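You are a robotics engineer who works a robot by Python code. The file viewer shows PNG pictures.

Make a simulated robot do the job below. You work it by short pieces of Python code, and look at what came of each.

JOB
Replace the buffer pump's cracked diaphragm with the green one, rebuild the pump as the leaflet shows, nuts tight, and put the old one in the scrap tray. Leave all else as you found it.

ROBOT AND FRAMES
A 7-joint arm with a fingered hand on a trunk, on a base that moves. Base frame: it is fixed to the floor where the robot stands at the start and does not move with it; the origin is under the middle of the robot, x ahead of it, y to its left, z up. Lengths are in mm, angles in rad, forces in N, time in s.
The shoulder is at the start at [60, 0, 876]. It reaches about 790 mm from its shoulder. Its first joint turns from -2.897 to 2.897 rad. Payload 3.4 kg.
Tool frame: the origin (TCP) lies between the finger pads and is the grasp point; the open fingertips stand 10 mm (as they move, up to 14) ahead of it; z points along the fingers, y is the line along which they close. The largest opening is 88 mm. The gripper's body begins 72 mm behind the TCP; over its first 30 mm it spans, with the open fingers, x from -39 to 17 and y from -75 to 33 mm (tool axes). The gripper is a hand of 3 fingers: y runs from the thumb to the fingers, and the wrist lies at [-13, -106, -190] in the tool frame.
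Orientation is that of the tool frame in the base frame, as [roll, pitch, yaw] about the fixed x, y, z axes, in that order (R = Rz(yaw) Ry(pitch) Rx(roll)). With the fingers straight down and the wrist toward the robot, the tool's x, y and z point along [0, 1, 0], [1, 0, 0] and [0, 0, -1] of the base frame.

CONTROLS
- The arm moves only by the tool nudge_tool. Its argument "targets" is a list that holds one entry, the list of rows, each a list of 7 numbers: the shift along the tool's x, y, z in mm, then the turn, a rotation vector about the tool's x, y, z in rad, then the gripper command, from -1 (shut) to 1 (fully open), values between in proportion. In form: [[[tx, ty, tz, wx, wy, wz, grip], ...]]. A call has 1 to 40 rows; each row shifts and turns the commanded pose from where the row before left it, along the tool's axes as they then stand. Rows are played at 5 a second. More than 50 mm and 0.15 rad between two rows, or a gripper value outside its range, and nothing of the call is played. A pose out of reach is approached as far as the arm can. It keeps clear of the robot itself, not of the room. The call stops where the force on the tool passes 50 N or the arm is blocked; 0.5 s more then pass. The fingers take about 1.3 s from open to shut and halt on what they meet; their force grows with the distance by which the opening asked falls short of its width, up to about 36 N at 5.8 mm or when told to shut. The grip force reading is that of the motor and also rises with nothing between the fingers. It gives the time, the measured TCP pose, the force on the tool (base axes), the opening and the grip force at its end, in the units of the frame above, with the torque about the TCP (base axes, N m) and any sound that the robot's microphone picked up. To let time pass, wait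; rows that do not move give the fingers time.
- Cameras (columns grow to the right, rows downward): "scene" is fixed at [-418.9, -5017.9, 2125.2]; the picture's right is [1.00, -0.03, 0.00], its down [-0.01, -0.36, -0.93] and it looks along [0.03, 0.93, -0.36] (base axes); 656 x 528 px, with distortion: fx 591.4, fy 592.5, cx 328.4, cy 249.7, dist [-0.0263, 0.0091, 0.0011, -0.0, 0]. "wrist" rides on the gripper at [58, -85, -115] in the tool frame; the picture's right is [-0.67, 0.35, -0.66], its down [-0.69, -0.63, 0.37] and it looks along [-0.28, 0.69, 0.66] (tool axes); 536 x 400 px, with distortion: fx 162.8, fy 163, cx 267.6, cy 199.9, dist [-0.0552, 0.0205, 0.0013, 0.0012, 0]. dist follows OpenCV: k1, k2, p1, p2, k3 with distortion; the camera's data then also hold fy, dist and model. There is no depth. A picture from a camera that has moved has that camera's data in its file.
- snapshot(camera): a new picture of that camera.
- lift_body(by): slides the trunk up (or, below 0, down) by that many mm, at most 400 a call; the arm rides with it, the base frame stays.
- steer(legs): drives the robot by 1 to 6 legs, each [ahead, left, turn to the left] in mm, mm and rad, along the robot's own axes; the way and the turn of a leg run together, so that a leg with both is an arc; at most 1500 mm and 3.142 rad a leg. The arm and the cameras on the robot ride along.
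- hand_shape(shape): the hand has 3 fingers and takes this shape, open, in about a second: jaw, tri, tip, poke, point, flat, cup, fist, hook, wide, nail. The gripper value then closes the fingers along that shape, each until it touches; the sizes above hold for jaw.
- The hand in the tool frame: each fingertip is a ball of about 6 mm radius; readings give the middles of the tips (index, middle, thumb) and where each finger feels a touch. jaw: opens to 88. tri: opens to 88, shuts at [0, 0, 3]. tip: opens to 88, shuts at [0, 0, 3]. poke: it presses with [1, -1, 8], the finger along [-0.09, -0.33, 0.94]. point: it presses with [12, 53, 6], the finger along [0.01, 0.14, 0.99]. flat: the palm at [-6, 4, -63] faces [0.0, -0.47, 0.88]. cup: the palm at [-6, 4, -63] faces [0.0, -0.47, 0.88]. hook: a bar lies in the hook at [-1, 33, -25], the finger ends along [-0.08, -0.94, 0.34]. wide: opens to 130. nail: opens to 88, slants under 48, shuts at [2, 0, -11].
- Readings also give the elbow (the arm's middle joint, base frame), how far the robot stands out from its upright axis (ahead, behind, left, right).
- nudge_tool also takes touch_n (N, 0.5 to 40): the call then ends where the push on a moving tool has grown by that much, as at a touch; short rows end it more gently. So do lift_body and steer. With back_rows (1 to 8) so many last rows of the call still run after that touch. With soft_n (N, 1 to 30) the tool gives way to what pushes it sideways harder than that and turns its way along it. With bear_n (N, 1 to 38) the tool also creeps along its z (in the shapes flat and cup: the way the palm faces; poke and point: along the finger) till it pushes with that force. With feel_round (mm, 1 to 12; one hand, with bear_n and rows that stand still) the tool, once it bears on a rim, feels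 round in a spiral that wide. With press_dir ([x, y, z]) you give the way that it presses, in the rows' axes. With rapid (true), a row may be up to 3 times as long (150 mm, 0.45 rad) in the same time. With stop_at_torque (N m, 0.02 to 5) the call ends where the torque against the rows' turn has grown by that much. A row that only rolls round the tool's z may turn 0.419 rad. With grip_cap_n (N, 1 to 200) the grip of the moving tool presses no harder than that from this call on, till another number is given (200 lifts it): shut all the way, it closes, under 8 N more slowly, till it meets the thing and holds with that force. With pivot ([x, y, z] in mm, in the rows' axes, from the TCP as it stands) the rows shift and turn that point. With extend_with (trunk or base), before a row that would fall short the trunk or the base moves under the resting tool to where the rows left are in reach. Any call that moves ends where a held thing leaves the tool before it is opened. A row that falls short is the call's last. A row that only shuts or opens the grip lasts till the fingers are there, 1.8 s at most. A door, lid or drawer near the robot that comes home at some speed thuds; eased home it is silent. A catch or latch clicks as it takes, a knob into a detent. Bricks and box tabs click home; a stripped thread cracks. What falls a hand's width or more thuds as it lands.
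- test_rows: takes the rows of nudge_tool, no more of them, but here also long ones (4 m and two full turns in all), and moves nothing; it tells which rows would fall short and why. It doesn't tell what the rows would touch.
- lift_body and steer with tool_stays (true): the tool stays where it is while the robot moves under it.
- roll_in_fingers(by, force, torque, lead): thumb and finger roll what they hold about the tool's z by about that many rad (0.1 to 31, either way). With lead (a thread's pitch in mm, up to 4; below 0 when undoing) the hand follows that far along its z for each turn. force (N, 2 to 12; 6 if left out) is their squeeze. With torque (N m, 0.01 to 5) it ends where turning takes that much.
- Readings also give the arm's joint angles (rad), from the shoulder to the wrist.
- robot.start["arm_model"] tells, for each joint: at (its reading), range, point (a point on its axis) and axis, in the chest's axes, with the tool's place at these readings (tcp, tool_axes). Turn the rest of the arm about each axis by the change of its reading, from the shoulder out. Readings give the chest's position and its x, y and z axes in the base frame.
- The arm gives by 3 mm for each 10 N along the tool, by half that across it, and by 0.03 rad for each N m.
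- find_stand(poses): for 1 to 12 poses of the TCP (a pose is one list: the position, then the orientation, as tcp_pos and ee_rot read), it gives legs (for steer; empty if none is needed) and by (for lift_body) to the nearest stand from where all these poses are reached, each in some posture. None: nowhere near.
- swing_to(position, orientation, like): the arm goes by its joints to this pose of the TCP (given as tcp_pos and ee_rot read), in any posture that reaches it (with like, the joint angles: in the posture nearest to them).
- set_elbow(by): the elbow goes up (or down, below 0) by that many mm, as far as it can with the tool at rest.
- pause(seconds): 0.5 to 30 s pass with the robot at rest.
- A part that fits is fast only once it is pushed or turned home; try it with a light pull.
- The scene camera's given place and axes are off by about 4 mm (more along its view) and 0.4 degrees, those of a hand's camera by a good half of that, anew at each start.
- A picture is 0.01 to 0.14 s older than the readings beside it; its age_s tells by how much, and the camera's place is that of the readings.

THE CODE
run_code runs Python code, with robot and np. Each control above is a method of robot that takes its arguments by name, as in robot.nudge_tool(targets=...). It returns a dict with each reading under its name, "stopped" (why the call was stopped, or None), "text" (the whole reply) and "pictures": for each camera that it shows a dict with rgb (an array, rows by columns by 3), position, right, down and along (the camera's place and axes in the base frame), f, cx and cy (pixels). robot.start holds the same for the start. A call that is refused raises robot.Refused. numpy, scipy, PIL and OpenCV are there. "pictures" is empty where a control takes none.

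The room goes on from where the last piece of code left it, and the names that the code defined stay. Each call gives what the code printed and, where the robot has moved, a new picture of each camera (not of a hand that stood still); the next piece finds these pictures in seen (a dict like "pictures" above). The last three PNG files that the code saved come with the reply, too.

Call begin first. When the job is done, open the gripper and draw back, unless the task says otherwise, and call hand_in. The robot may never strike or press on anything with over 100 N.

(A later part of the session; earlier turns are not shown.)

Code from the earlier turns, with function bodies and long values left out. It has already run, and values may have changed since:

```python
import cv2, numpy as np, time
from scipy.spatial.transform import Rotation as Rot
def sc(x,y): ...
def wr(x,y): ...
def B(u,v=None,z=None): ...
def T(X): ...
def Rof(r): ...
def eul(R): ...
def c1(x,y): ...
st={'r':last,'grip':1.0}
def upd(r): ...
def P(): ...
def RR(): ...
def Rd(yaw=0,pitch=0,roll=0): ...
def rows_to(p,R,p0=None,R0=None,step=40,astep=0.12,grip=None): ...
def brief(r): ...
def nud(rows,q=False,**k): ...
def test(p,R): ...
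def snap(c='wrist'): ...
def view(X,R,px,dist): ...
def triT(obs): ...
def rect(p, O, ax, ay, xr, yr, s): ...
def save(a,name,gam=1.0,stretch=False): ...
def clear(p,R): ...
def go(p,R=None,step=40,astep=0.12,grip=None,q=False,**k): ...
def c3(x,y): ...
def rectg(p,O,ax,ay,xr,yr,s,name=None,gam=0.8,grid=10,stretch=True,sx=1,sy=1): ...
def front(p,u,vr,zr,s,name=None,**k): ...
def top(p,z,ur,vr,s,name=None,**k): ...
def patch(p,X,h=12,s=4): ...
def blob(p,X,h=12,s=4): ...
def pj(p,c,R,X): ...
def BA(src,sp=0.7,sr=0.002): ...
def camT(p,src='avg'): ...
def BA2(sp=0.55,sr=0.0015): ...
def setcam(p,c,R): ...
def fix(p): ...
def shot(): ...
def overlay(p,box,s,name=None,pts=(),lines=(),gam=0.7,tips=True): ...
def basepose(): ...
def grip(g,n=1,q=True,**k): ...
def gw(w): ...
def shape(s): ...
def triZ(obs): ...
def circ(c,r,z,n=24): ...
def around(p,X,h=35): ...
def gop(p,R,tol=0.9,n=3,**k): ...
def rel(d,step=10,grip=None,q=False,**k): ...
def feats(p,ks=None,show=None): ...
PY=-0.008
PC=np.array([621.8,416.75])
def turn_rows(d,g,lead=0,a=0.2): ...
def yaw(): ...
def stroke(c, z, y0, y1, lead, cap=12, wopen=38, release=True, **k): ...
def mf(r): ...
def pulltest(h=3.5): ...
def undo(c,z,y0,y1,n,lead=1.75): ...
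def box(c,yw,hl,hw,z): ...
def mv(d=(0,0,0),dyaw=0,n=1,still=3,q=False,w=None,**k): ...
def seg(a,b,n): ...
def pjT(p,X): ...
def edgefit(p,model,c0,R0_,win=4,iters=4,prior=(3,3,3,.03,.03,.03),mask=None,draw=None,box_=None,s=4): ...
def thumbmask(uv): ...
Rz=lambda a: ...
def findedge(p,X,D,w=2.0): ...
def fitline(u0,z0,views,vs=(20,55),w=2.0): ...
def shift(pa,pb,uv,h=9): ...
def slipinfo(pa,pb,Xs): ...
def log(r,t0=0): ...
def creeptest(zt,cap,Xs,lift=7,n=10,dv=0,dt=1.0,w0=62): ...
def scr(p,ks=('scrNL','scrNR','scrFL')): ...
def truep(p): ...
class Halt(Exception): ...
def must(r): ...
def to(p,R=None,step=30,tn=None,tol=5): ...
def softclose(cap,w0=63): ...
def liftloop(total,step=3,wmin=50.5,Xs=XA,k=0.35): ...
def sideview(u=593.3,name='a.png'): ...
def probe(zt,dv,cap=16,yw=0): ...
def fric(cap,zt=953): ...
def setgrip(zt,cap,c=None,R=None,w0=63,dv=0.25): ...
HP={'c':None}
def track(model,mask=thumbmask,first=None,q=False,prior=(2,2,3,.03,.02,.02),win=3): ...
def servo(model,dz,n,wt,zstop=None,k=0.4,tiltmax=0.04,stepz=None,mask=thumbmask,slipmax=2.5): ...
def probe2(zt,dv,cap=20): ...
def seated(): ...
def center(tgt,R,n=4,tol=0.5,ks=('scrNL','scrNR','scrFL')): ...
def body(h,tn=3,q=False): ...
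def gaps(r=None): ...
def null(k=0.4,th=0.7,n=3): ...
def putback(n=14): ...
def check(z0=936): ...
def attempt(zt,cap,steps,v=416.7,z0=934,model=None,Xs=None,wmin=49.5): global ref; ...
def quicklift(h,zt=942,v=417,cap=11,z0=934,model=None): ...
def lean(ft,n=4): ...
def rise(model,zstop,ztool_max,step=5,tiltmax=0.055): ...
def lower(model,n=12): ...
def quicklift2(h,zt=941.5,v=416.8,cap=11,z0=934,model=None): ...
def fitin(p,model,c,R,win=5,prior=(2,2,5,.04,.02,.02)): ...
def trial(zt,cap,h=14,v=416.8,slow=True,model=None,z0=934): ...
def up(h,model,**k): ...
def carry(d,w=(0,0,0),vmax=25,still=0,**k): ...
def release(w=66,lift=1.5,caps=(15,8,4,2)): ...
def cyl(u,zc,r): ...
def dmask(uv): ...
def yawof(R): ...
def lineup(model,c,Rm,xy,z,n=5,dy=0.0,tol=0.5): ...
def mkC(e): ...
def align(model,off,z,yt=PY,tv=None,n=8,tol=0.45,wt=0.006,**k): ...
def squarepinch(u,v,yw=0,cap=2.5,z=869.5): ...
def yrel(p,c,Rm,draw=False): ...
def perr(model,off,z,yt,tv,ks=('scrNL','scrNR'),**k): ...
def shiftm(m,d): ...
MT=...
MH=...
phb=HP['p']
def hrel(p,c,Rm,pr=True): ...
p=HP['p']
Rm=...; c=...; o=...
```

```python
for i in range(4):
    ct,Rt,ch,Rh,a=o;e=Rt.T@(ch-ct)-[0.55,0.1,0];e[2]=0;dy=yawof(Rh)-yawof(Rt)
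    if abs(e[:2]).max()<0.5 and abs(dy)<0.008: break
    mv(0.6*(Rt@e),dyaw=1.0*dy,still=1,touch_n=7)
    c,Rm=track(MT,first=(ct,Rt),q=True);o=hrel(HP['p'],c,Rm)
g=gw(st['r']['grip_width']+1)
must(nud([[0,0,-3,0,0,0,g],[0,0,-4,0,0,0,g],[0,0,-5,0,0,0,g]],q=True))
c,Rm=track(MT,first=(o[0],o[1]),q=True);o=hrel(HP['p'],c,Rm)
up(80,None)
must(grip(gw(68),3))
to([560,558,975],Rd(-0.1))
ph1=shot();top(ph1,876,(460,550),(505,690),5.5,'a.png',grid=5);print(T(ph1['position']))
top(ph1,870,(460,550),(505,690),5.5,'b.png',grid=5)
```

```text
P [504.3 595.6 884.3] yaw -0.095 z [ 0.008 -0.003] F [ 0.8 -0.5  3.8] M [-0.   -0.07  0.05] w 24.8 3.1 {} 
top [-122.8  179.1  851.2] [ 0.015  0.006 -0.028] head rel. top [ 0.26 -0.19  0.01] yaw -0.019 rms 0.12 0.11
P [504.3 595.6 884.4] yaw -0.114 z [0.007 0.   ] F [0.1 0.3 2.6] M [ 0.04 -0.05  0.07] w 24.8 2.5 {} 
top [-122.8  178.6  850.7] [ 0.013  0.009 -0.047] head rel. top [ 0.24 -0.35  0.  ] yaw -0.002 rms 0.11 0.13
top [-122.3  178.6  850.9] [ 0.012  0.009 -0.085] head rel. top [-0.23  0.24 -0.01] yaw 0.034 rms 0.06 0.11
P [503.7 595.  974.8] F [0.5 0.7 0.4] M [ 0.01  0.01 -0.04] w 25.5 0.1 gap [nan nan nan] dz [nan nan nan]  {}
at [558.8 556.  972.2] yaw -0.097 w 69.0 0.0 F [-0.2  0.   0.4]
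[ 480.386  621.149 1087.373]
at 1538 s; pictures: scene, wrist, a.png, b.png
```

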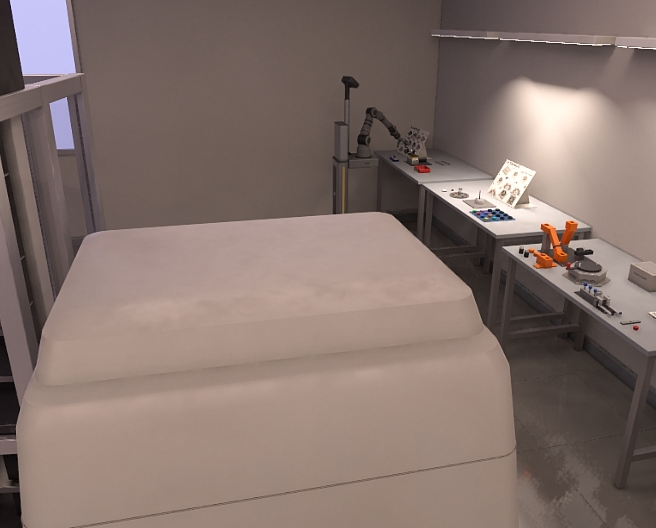

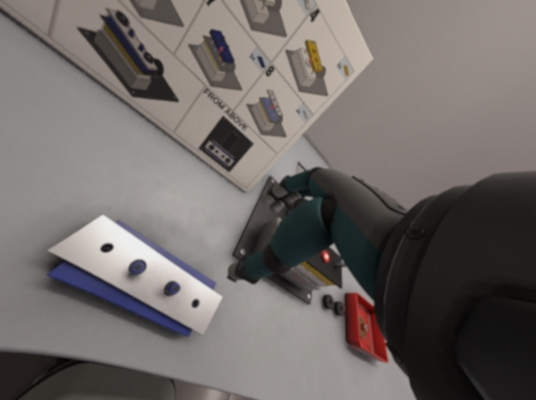

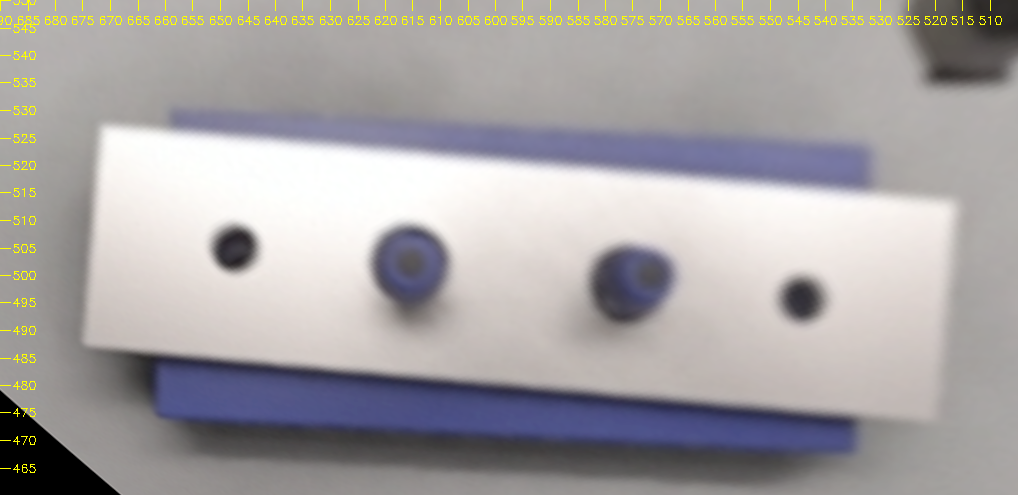

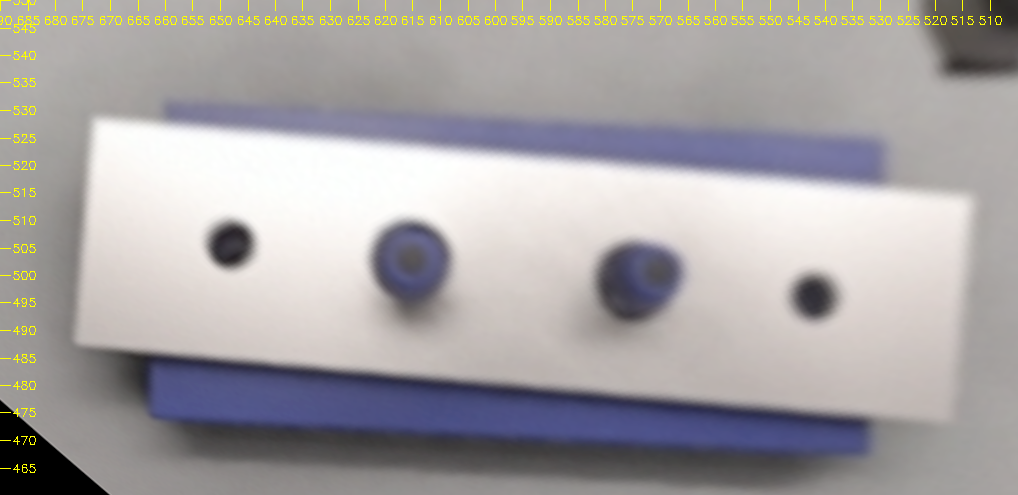

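```python
to([492.5,648,960],Rd(-0.06))
up(-65,None)
gop([492.5,648,P()[2]],Rd(-0.06))
up(880.3-P()[2],None,touch_n=2.5)
c,Rm=track(MT,first=(np.array([500.4,595.8,850.5]),Rz(-0.087)),q=True);o=hrel(HP['p'],c,Rm);print(st['r']['fingertips'])
save(o[4],'a.png');save(HP['a'],'b.png')
```

```text
at [494.4 648.6 960.2] yaw -0.063 w 69.0 0.1 F [ 0.3 -1.5 -0.2]
P [493.2 648.5 896.4] F [-0.6  0.3  0.4] M [-0.    0.04  0.04] w 69.0 0.0 gap [nan nan nan] dz [nan nan nan]  {}
stop None t 1542.9 P [492.  648.3 896.5] yaw -0.057 zax [-0.002  0.005 -1.   ] F [-0.1 -0.3 -0.4] M [-0.   -0.01 -0.03] w 69.0 ff 0.1 {}
P [493.3 648.4 880.2] F [-1.  -0.6  0.4] M [ 0.02 -0.    0.01] w 69.0 0.0 gap [nan nan nan] dz [nan nan nan]  {}
top [-119.9  177.5  849.4] [-0.008 -0.019 -0.095] head rel. top [-0.9   3.13  0.06] yaw 0.028 rms 0.16 0.25
[[7.0, 40.1, 2.7], [-7.0, 40.7, 2.3], [0.1, -40.8, 2.5]]
at 1545 s; pictures: scene, wrist, a.png, b.png
```

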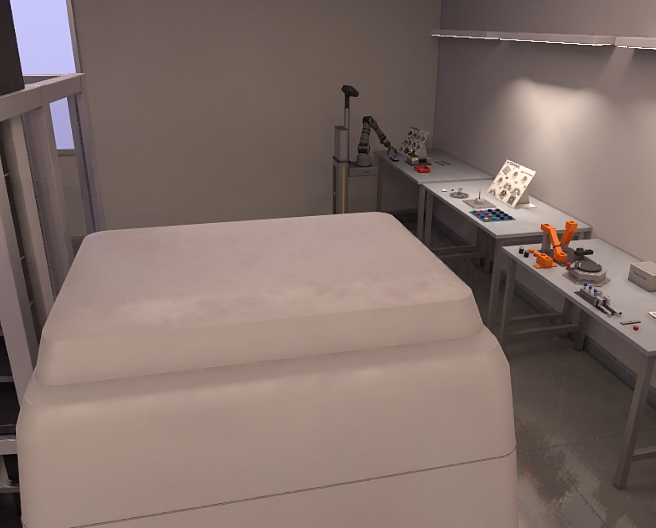

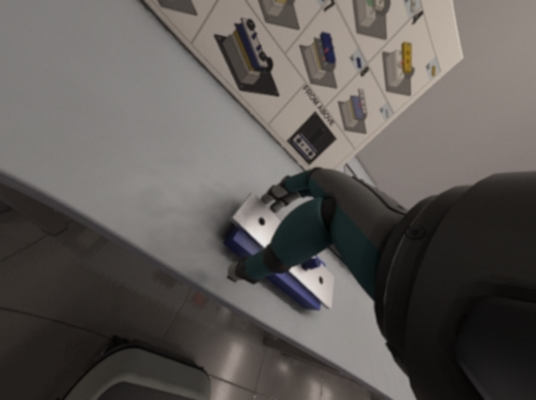

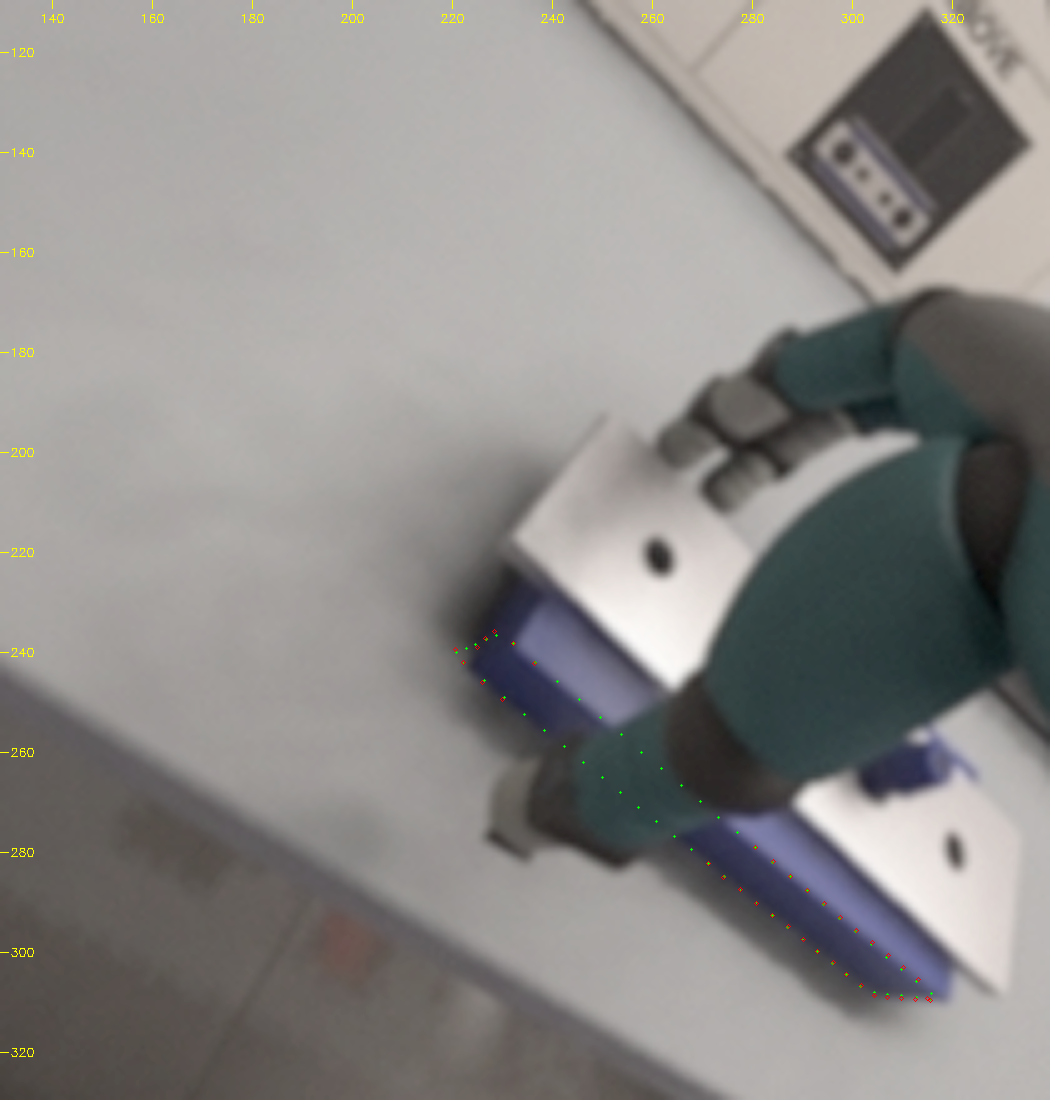

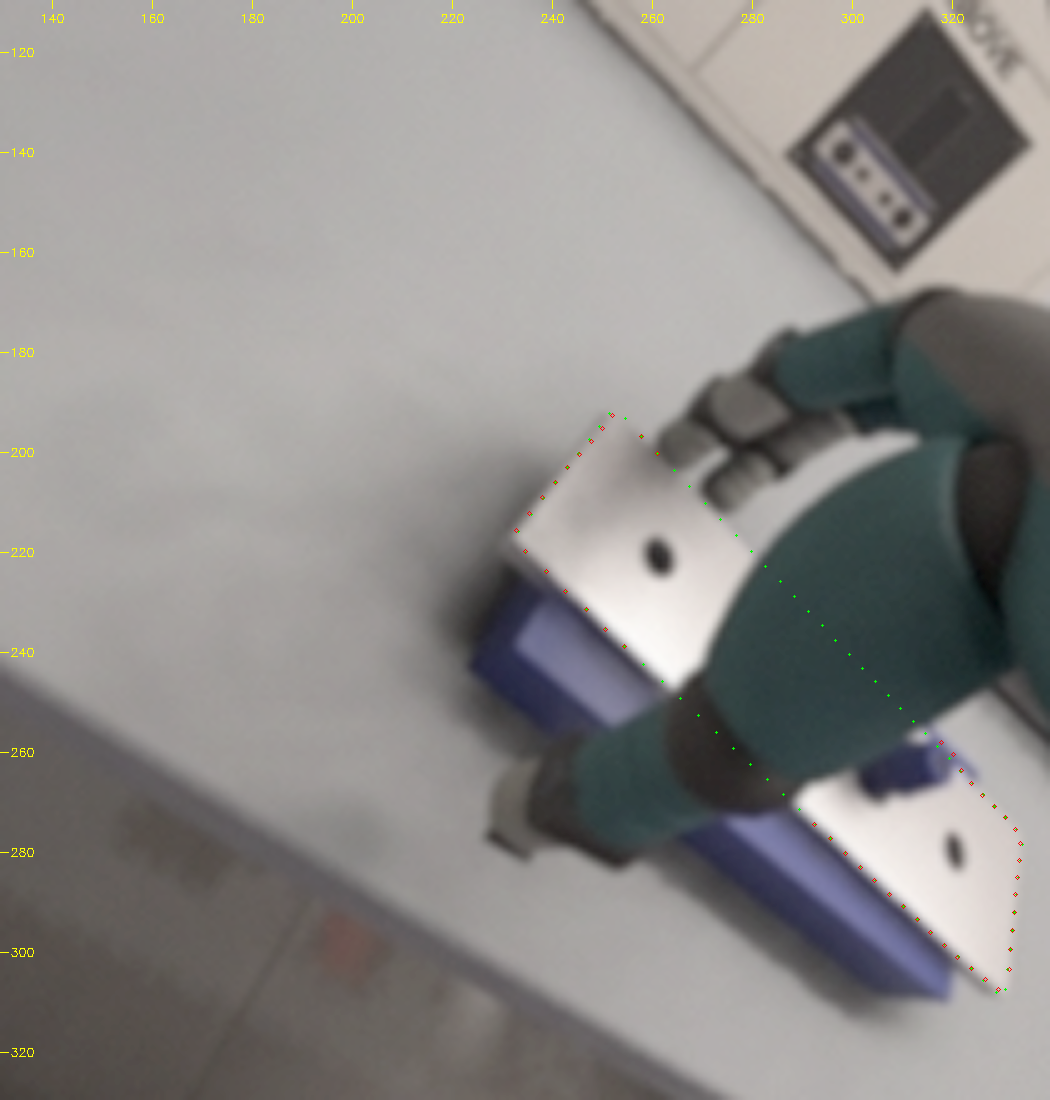

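```python
ct,Rt=o[0],o[1];y0=yawof(Rt)
for i in range(12):
    mv([-0.9,0,0],still=1,touch_n=4,q=True)
    ct,Rt=track(MT,first=(ct,Rt),q=True,prior=(2,2,1,.005,.005,.03))
    print(P().round(1),mf(st['r']).round(1),ct.round(1),'dyaw %.3f'%(yawof(Rt)-y0))
    if yawof(Rt)-y0>0.029: break
mv([2.5,0,0.5],still=1)
up(80,None)
to([560,558,975],Rd(-0.1))
ph1=shot();top(ph1,876,(460,550),(505,690),5.5,'a.png',grid=5);print(T(ph1['position']))
top(ph1,870,(460,550),(505,690),5.5,'b.png',grid=5)
```

```text
[492.9 648.2 879.8] [ 0.2 -0.5 -0.6] [501.9 594.3 849.5] dyaw -0.001
[490.7 647.4 880.7] [0.  0.2 1. ] [501.6 593.5 849.6] dyaw -0.001
[489.4 647.3 879.3] [ 0.  -0.9  0.2] [500.5 593.2 848.8] dyaw 0.009
[489.  647.9 880.2] [0.2 0.4 1. ] [500.6 593.6 848.8] dyaw 0.022
[487.9 648.1 880.8] [ 0.7 -0.2  1.3] [500.2 593.8 849. ] dyaw 0.036
P [489.3 647.1 880.6] yaw -0.056 z [-0.001  0.003] F [-0.1  0.4 -0.3] M [0.02 0.01 0.01] w 68.7 0.0 {} 
P [487.5 647.6 959.3] F [-0.6 -0.3  0.8] M [ 0.02  0.03 -0.03] w 68.7 0.1 gap [nan nan nan] dz [nan nan nan]  {}
at [564.9 557.3 975.2] yaw -0.096 w 68.7 0.0 F [0.1 0.2 0. ]
[ 486.129  621.204 1090.262]
at 1552 s; pictures: scene, wrist, a.png, b.png
```

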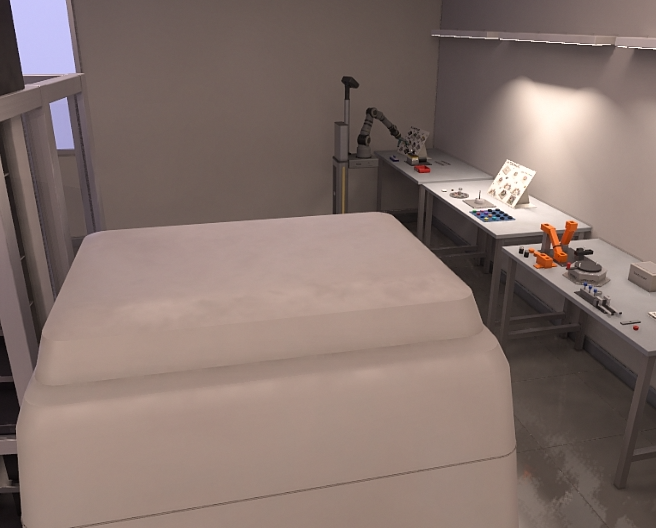

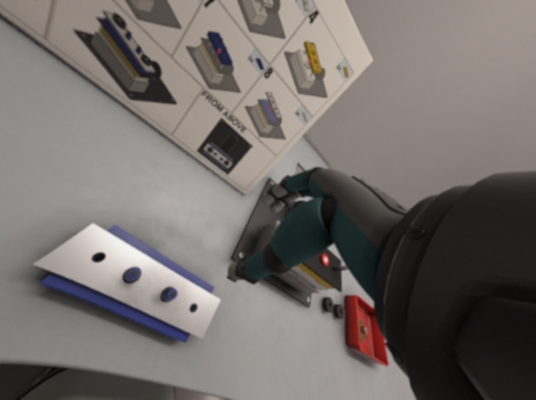

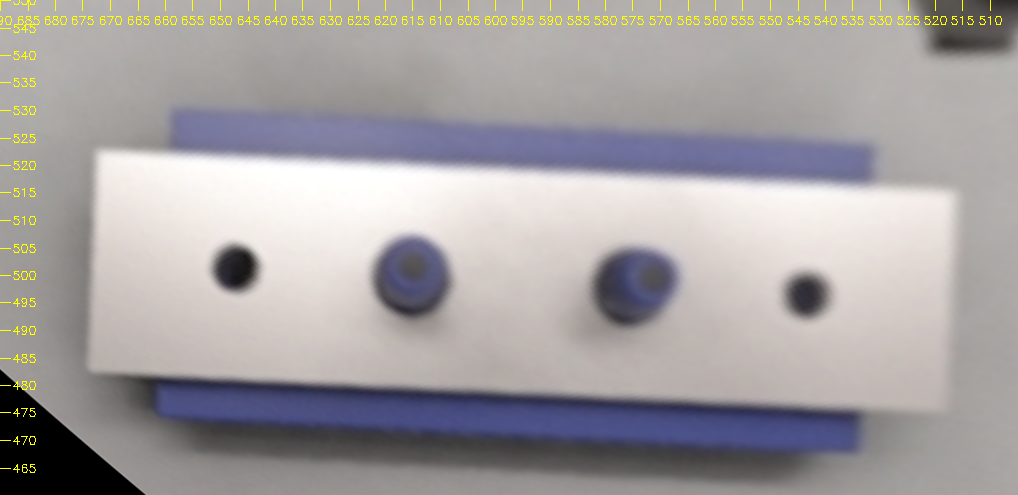

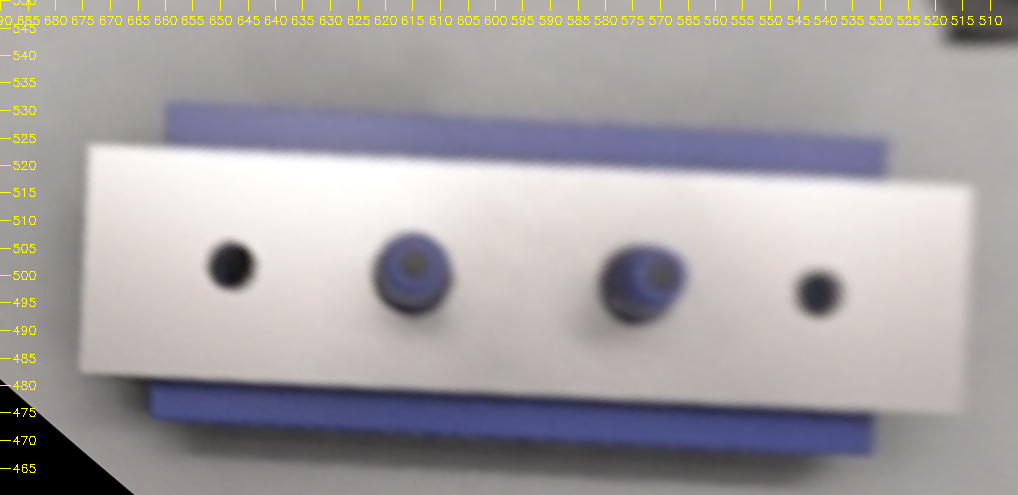

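```python
MB=shiftm(MT,[-0.35,-0.2,0])+shiftm(MH,[0.75,0.25,0])
to([499.5,595.5,975],Rd(-0.05))
up(-75,None)
c,Rm=lineup(MB,[499.2,595.4,850],Rz(-0.05),(0,-0.7),896)
up(-26,None,touch_n=4)
up(861-P()[2],None,touch_n=2.5)
c,Rm=track(MB,first=(c,Rm));o=hrel(HP['p'],c,Rm)
softclose(12)
c,Rm=track(MB,first=(c,Rm))
up(12,MB);o=hrel(HP['p'],*HP['w'])
r=upd(robot.pause(seconds=0.7));c,Rm=track(MB);print('     ',r['grip_width'],gaps(),mf(r).round(1),r['trunk travel left (down, up)'])
save(HP['a'],'a.png')
```

```text
at [497.  595.8 976.9] yaw -0.058 w 69.0 0.2 F [-0.3  0.7 -0.3]
P [496.5 596.4 902. ] F [-0.  -0.5  0.1] M [-0.01  0.02  0.01] w 69.0 0.0 gap [nan nan nan] dz [nan nan nan]  {}
   plate [-123.1  178.3  850.4] [ 0.01  -0.003 -0.045] | in tool [-1.2  2.2 51.2] [0.01  0.001 0.011] rms 0.10
lined [-0.2 -0.7 45.8] [0.012 0.002 0.002] [498.9 595.1 896.6]
P [499.1 594.5 871.1] F [-0.1  0.5  0.5] M [-0.01  0.   -0.02] w 69.0 0.1 gap [nan nan nan] dz [nan nan nan]  {}
P [499.5 595.4 859.8] F [-0.7  1.  -0.4] M [0.02 0.03 0.01] w 69.0 0.0 gap [nan nan nan] dz [nan nan nan]  {}
   plate [-122.1  177.9  850.4] [ 0.    -0.002 -0.05 ] | in tool [-0.8 -0.8  9.6] [ 0.001  0.002 -0.003] rms 0.09
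top [-122.6  177.7  850.6] [ 0.004  0.001 -0.045] head rel. top [1.06 0.5  0.  ] yaw -0.005 rms 0.13 0.13
t 1563.9 F [ 0.1 -0.3  0. ] w 53.7 12.2 [[7.3, 32.1, 4.5], [-8.9, 31.6, 2.3], [0.3, -33.1, 2.5]] [[7.1, 27.5, 4.0], [-7.6, 28.4, 3.9], [-0.7, -29.7, 4.1]]
   plate [-123.2  177.8  850.7] [ 0.006  0.002 -0.044] | in tool [-1.2 -1.9  9.3] [0.007 0.006 0.001] rms 0.13
P [500.8 594.8 872.4] F [ 0.4  0.7 -2.4] M [-0.01 -0.01  0.03] w 48.9 11.7 gap [3.4 3.8 0.9] dz [-0.6 -0.2 -0.7]  {}
   plate [-123.5  177.8  862.8] [ 0.023 -0.001 -0.045] | in tool [-0.8 -1.7  9.5] [ 0.025  0.003 -0.   ] rms 0.11
top [-123.4  177.5  862.5] [ 0.018 -0.005 -0.048] head rel. top [0.82 0.42 0.01] yaw -0.000 rms 0.10 0.14
   plate [-123.5  177.9  863. ] [ 0.022 -0.002 -0.047] | in tool [-0.8 -1.6  9.5] [ 0.024  0.002 -0.   ] rms 0.10
      48.9 gap [4.  3.7 0.5] dz [-0.5  0.2 -1.1] [ 0.  -0.1 -2. ] [-477.0, 113.0]
at 1566 s; pictures: scene, wrist, a.png
```

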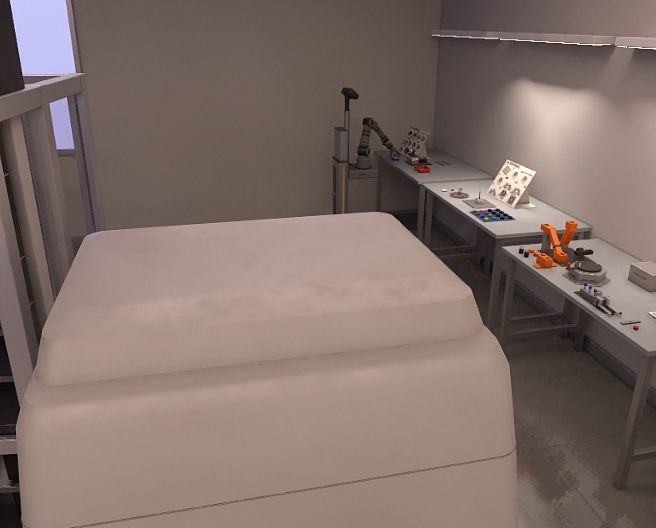

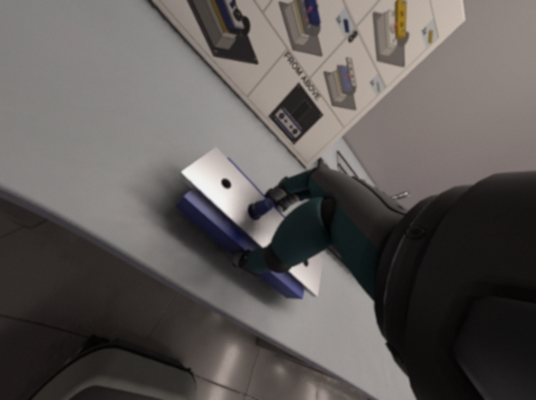

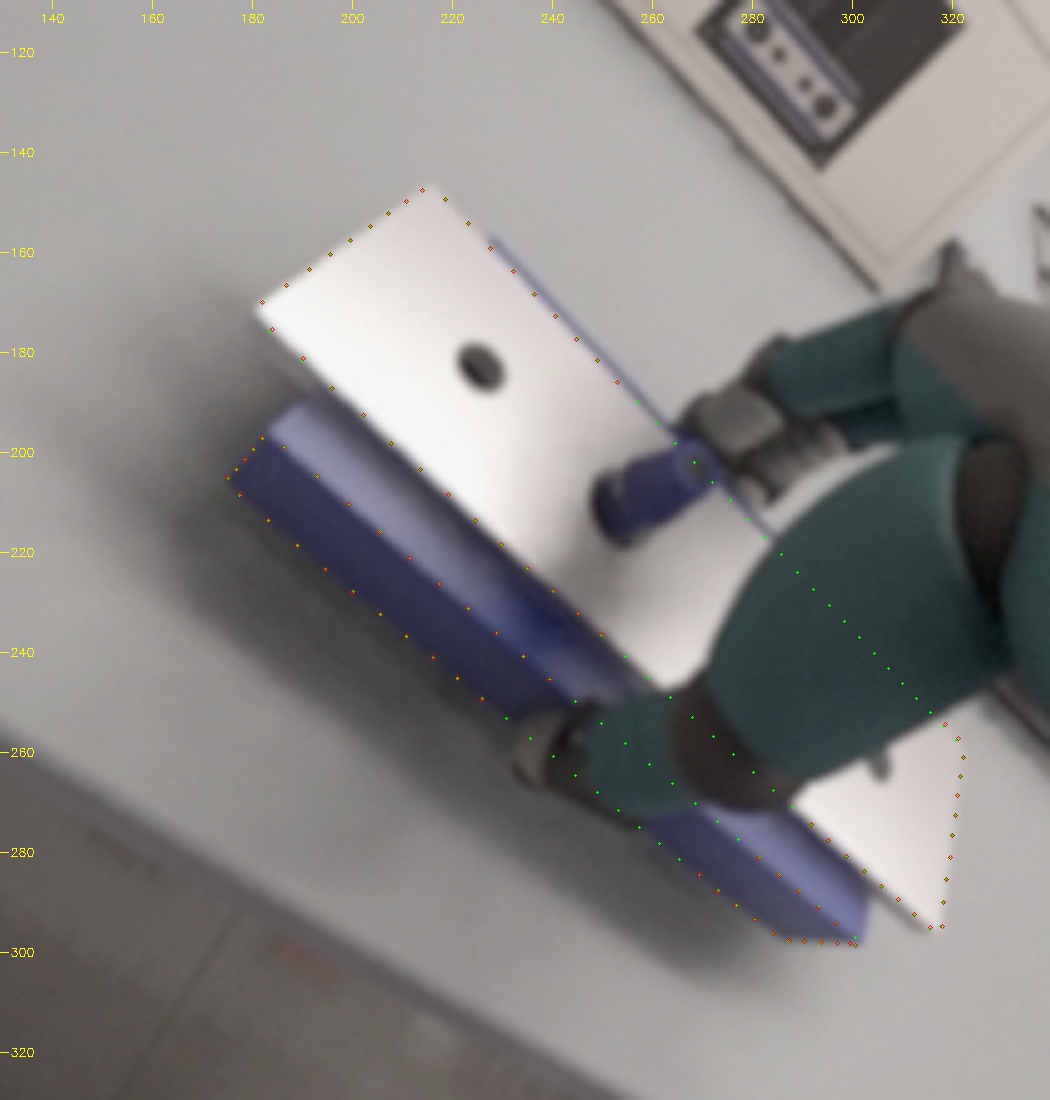

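```python
up(105,MB)
assert HP['c'][2]<12
must(carry([0,-60,24],w=[-0.02,0,0.02],vmax=18));c,Rm=track(MB)
assert HP['c'][2]<13
must(carry([623.3-P()[0],417.6-P()[1],1003-P()[2]],w=[0,0,PY-yawof(Rm)],vmax=20))
c,Rm=track(MB);o=hrel(HP['p'],c,Rm);print(scr(HP['p'],('scrNL','scrNR')),st['r']['grip_width'],gaps())
save(HP['a'],'a.png')
```

```text
P [497.9 595.3 977.8] F [-0.3  0.9 -3.1] M [ 0.02 -0.02 -0.01] w 48.9 11.8 gap [3.4 4.2 0.1] dz [0.6 0.3 0.1]  {}
   plate [-123.9  178.6  967. ] [ 0.019 -0.023 -0.051] | in tool [-1.  -0.9  9.5] [ 0.02  -0.018 -0.004] rms 0.17
P [499.  535.6 999.9] yaw -0.022 F [-0.  -0.5 -2.6] w 48.9  {}
   plate [-123.6  118.8  990.8] [-0.005 -0.018 -0.026] | in tool [-0.9 -0.9  9.6] [ 0.018 -0.017 -0.004] rms 0.21
P [ 624.   416.6 1005.1] yaw -0.006 F [ 0.5  0.7 -2.3] w 48.9  {}
   plate [  0.4  -1.  995.3] [ 0.003  0.008 -0.006] | in tool [-0.5 -1.8  9.6] [0.029 0.005 0.   ] rms 0.18
top [  0.3  -1.3 995.1] [ 0.     0.007 -0.009] head rel. top [ 0.86  1.07 -0.  ] yaw 0.002 rms 0.09 0.19
[ 0.389 -0.813] 48.9 gap [3.5 2.7 0.2] dz [ 1.1 -0.7 -0.4]
at 1572 s; pictures: scene, wrist, a.png
```

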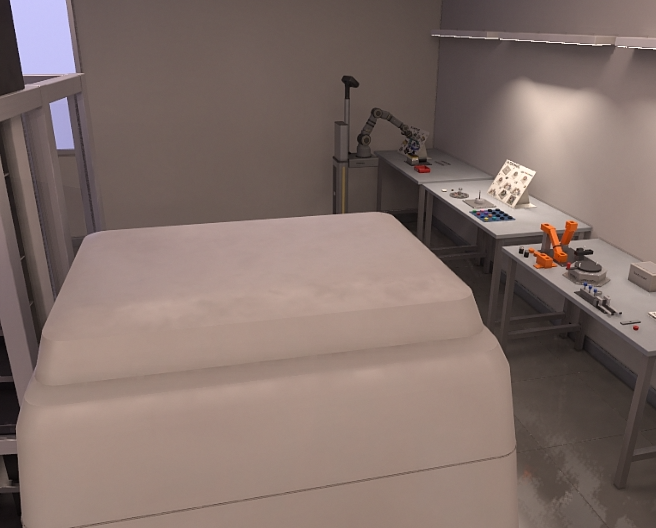

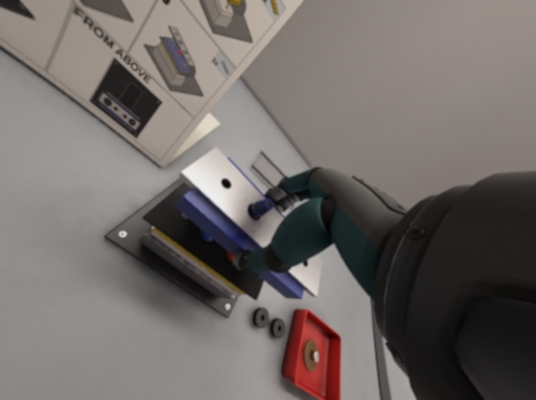

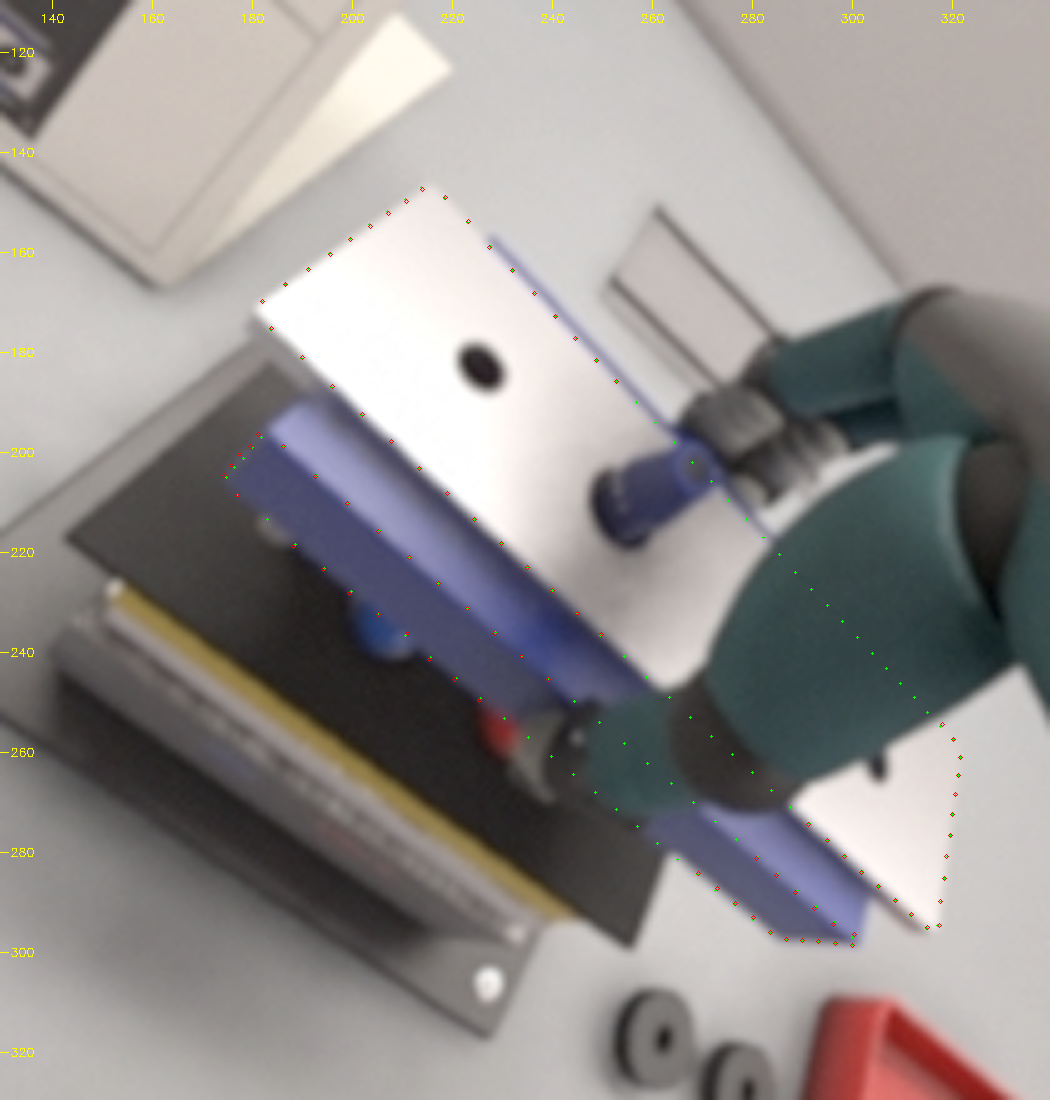

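```python
ok=align(MB,(-0.1,0.3),982.0,n=10)
print(ok)
if ok:
    up(-11,MB,touch_n=2.5)
save(HP['a'],'a.png')
```

```text
err [ -0.04   0.48 -13.35] [-0.004  0.    -0.003] in tool [-0.5 -1.8  9.6]
  err [-0.39 -0.21 -1.51] [-0.004  0.    -0.002] in tool [-0.5 -1.9  9.6]
  err [-0.29  0.19 -0.05] [-0.005  0.    -0.003] in tool [-0.5 -1.8  9.6]
True
P [624.4 415.8 982.1] F [-0.8  1.1 -3.8] M [-0.01  0.    0.01] w 49.6 12.4 gap [2.3 3.9 0.1] dz [ 0.8 -0.6 -0.5]  {}
   plate [  0.5  -1.3 971.9] [0.018 0.018 0.   ] | in tool [-0.6 -2.   9.8] [0.041 0.015 0.007] rms 0.18
at 1575 s; pictures: scene, wrist, a.png
```

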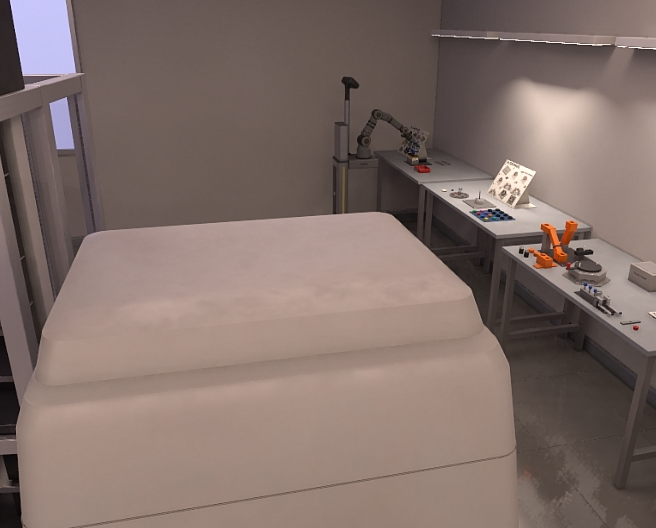

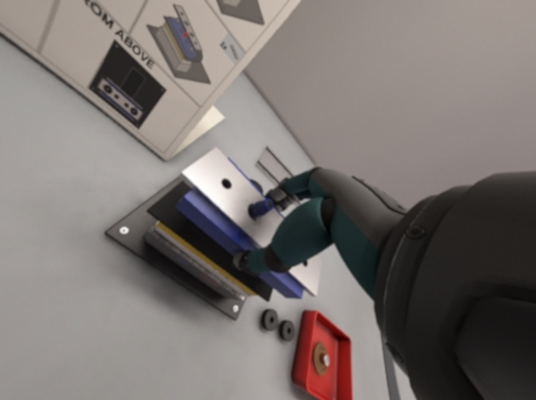

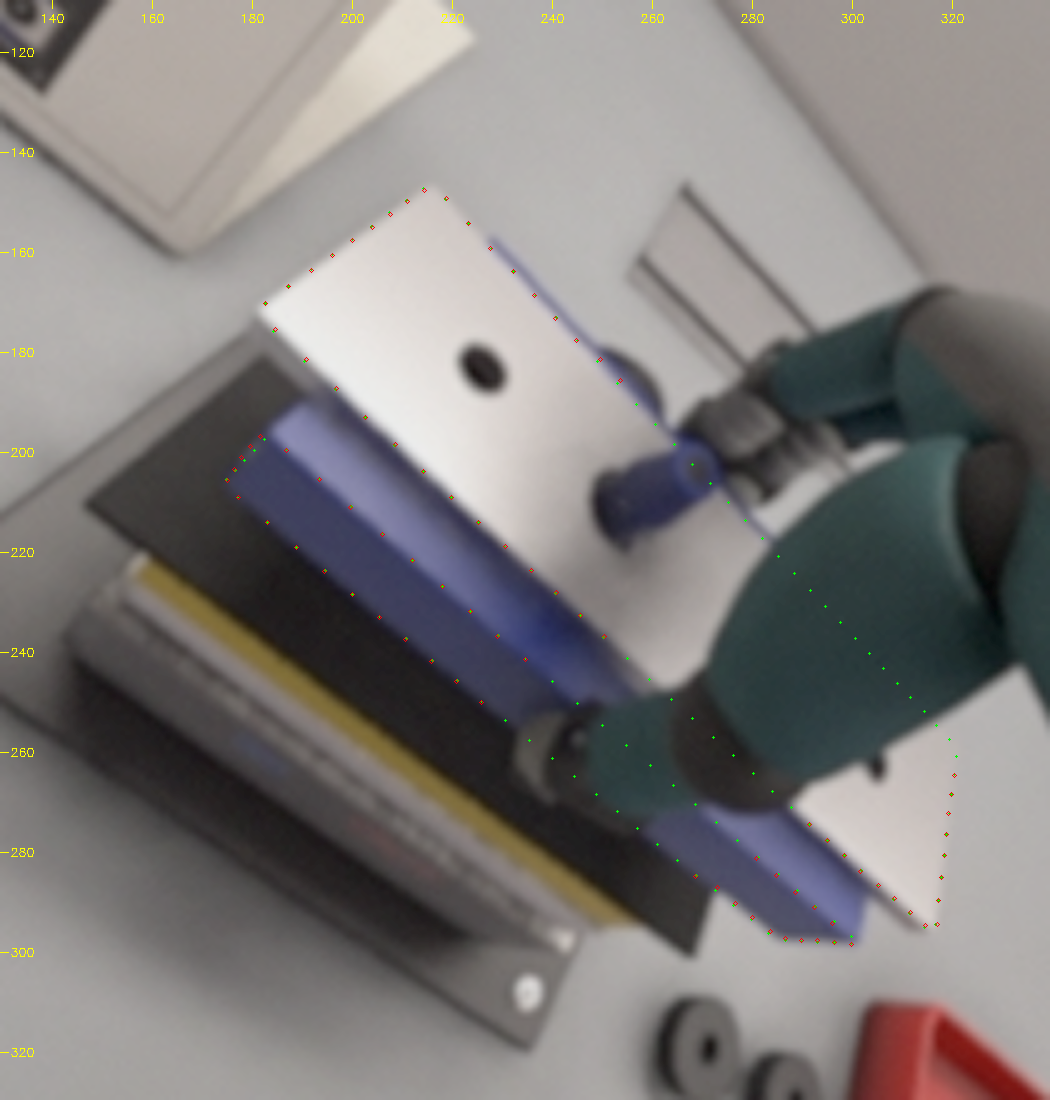

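```python
up(-26,MB);o=hrel(HP['p'],*HP['w']);print(scr(HP['p'],('scrNL','scrNR')))
save(HP['a'],'a.png')
```

```text
P [623.6 417.  956. ] F [ 3.6  2.3 -3.8] M [-0.22 -0.12 -0.05] w 45.7 12.0 gap [0.3 1.6 1.2] dz [ 0.8  2.8 -0.9]  {}
   plate [  0.    1.  942.5] [ 0.071 -0.003 -0.001] | in tool [ 0.6 -1.7 13.5] [ 0.096 -0.004  0.006] rms 0.20
top [  0.8   0.7 942. ] [ 0.064 -0.027 -0.002] head rel. top [0.81 0.04 0.07] yaw -0.007 rms 0.08 0.62
[-0.062 -0.598]
at 1576 s; pictures: scene, wrist, a.png
```

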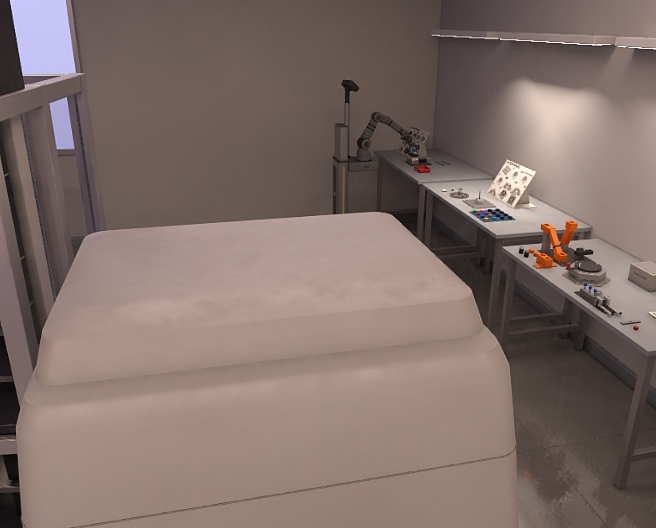

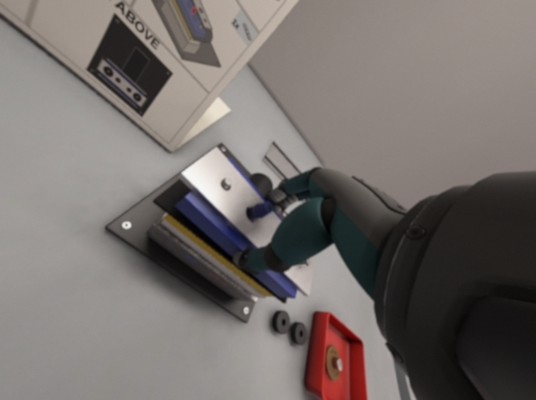

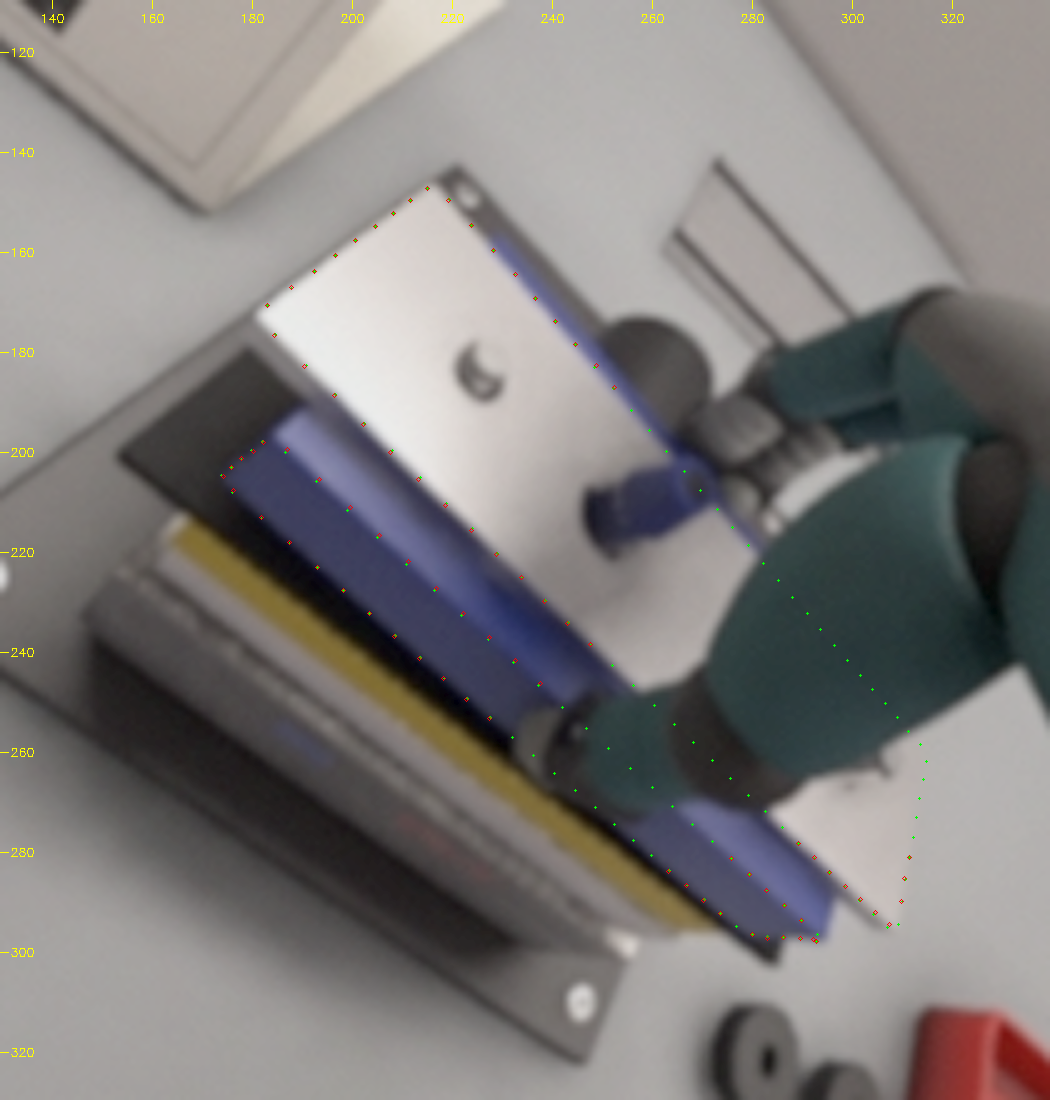

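```python
mv([1.2,0.8,0],still=1)
up(-10,MB,touch_n=5)
r=upd(robot.pause(seconds=0.5));print(mf(r),P())
save(HP['a'],'a.png')
```

```text
P [623.7 417.4 954.7] yaw -0.007 z [-0.003 -0.026] F [-1.2 -0.6 -1.9] M [-0.02 -0.03 -0.02] w 45.2 12.3 {} 
STOP P [624.1 418.1 953.4] F [-2.8  2.1 -2. ] M [ 0.01  0.03 -0.02] w 44.4 11.7 gap [1.4 0.  0.3] dz [0.1 3.  0.5] the force on the tool changed by as much as was asked; the commanded pose is now the measured one {}
   plate [ -0.3   0.8 938.6] [ 0.052  0.009 -0.002] | in tool [-1.  -3.2 14.2] [0.077 0.005 0.003] rms 0.15
[-2.676  1.214 -1.86 ] [624.163 418.072 953.4  ]
at 1578 s; pictures: scene, wrist, a.png
```

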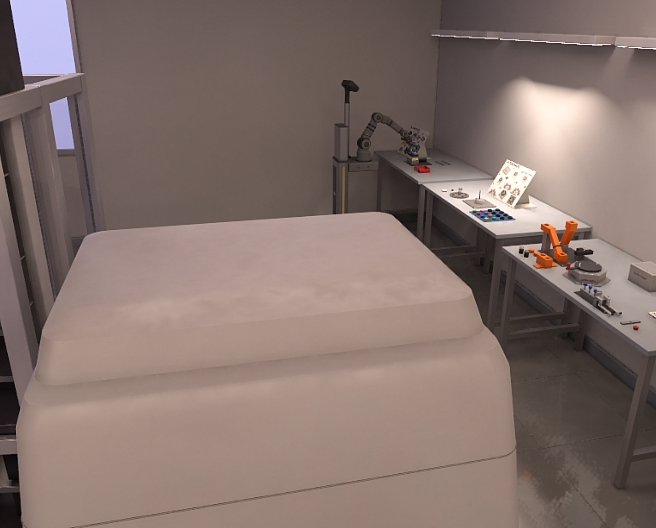

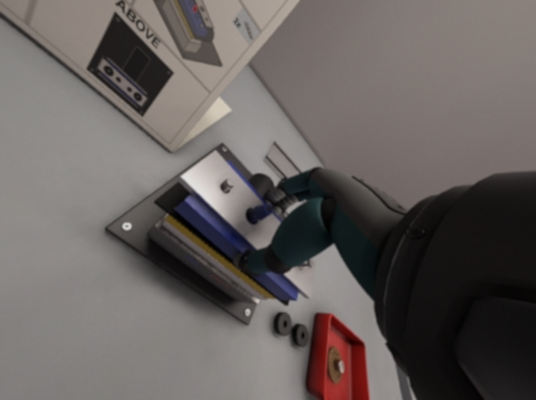

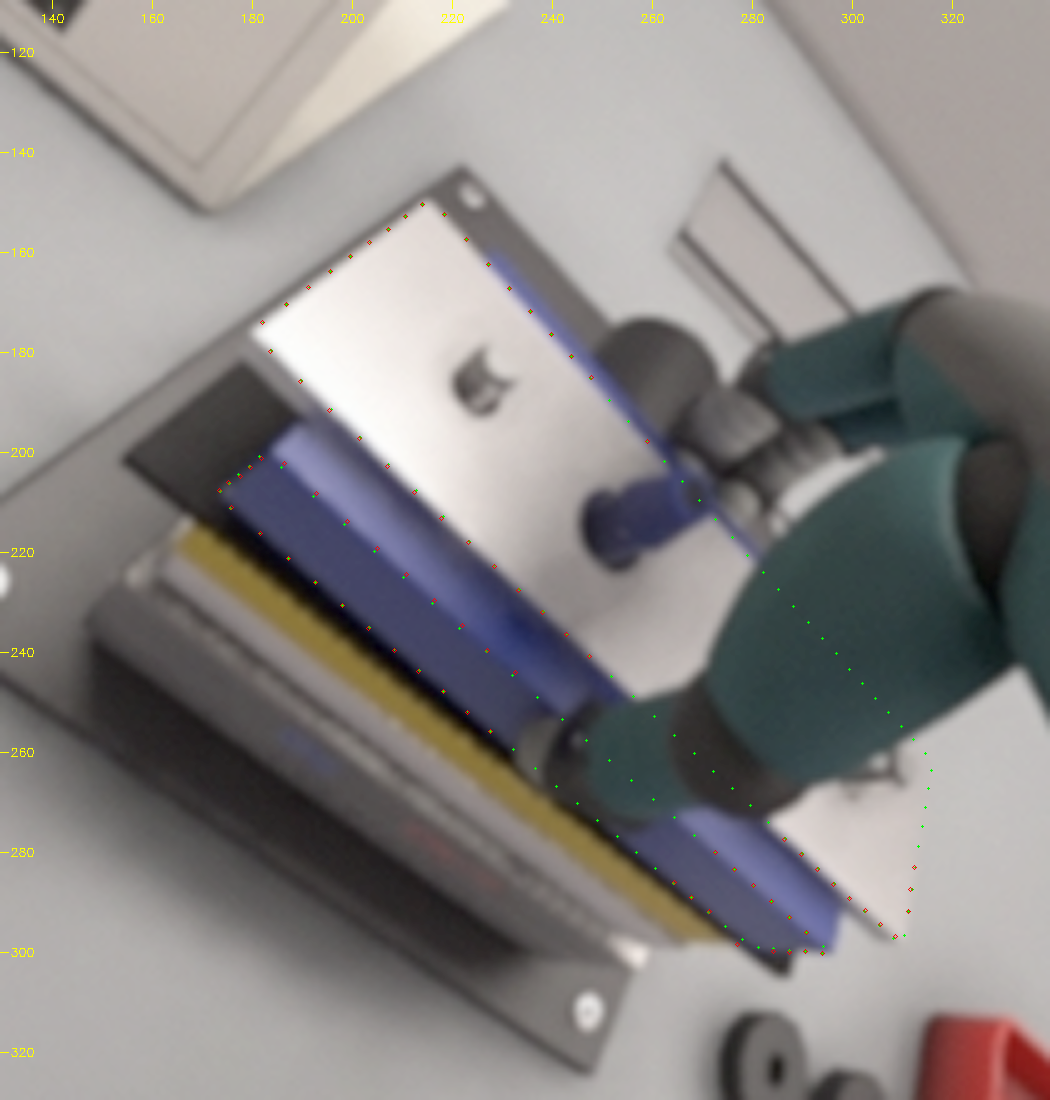

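```python
for i in range(4):
    f=mf(st['r']);d=np.clip(f*0.3,-0.8,0.8);d[2]=-1.8
    r=mv(d,still=2,touch_n=6);c,Rm=track(MB)
    if mf(r)[2]>2: break
save(HP['a'],'a.png')
```

```text
P [623.9 418.4 953. ] yaw -0.007 z [ 0.    -0.024] F [-1.2 -0.2  2.9] M [-0.01  0.02 -0.01] w 44.4 12.0 {} 
   plate [ -0.7   0.8 939.4] [ 0.05   0.012 -0.002] | in tool [-1.4 -3.  13.9] [0.074 0.011 0.005] rms 0.16
at 1579 s; pictures: scene, wrist, a.png
```

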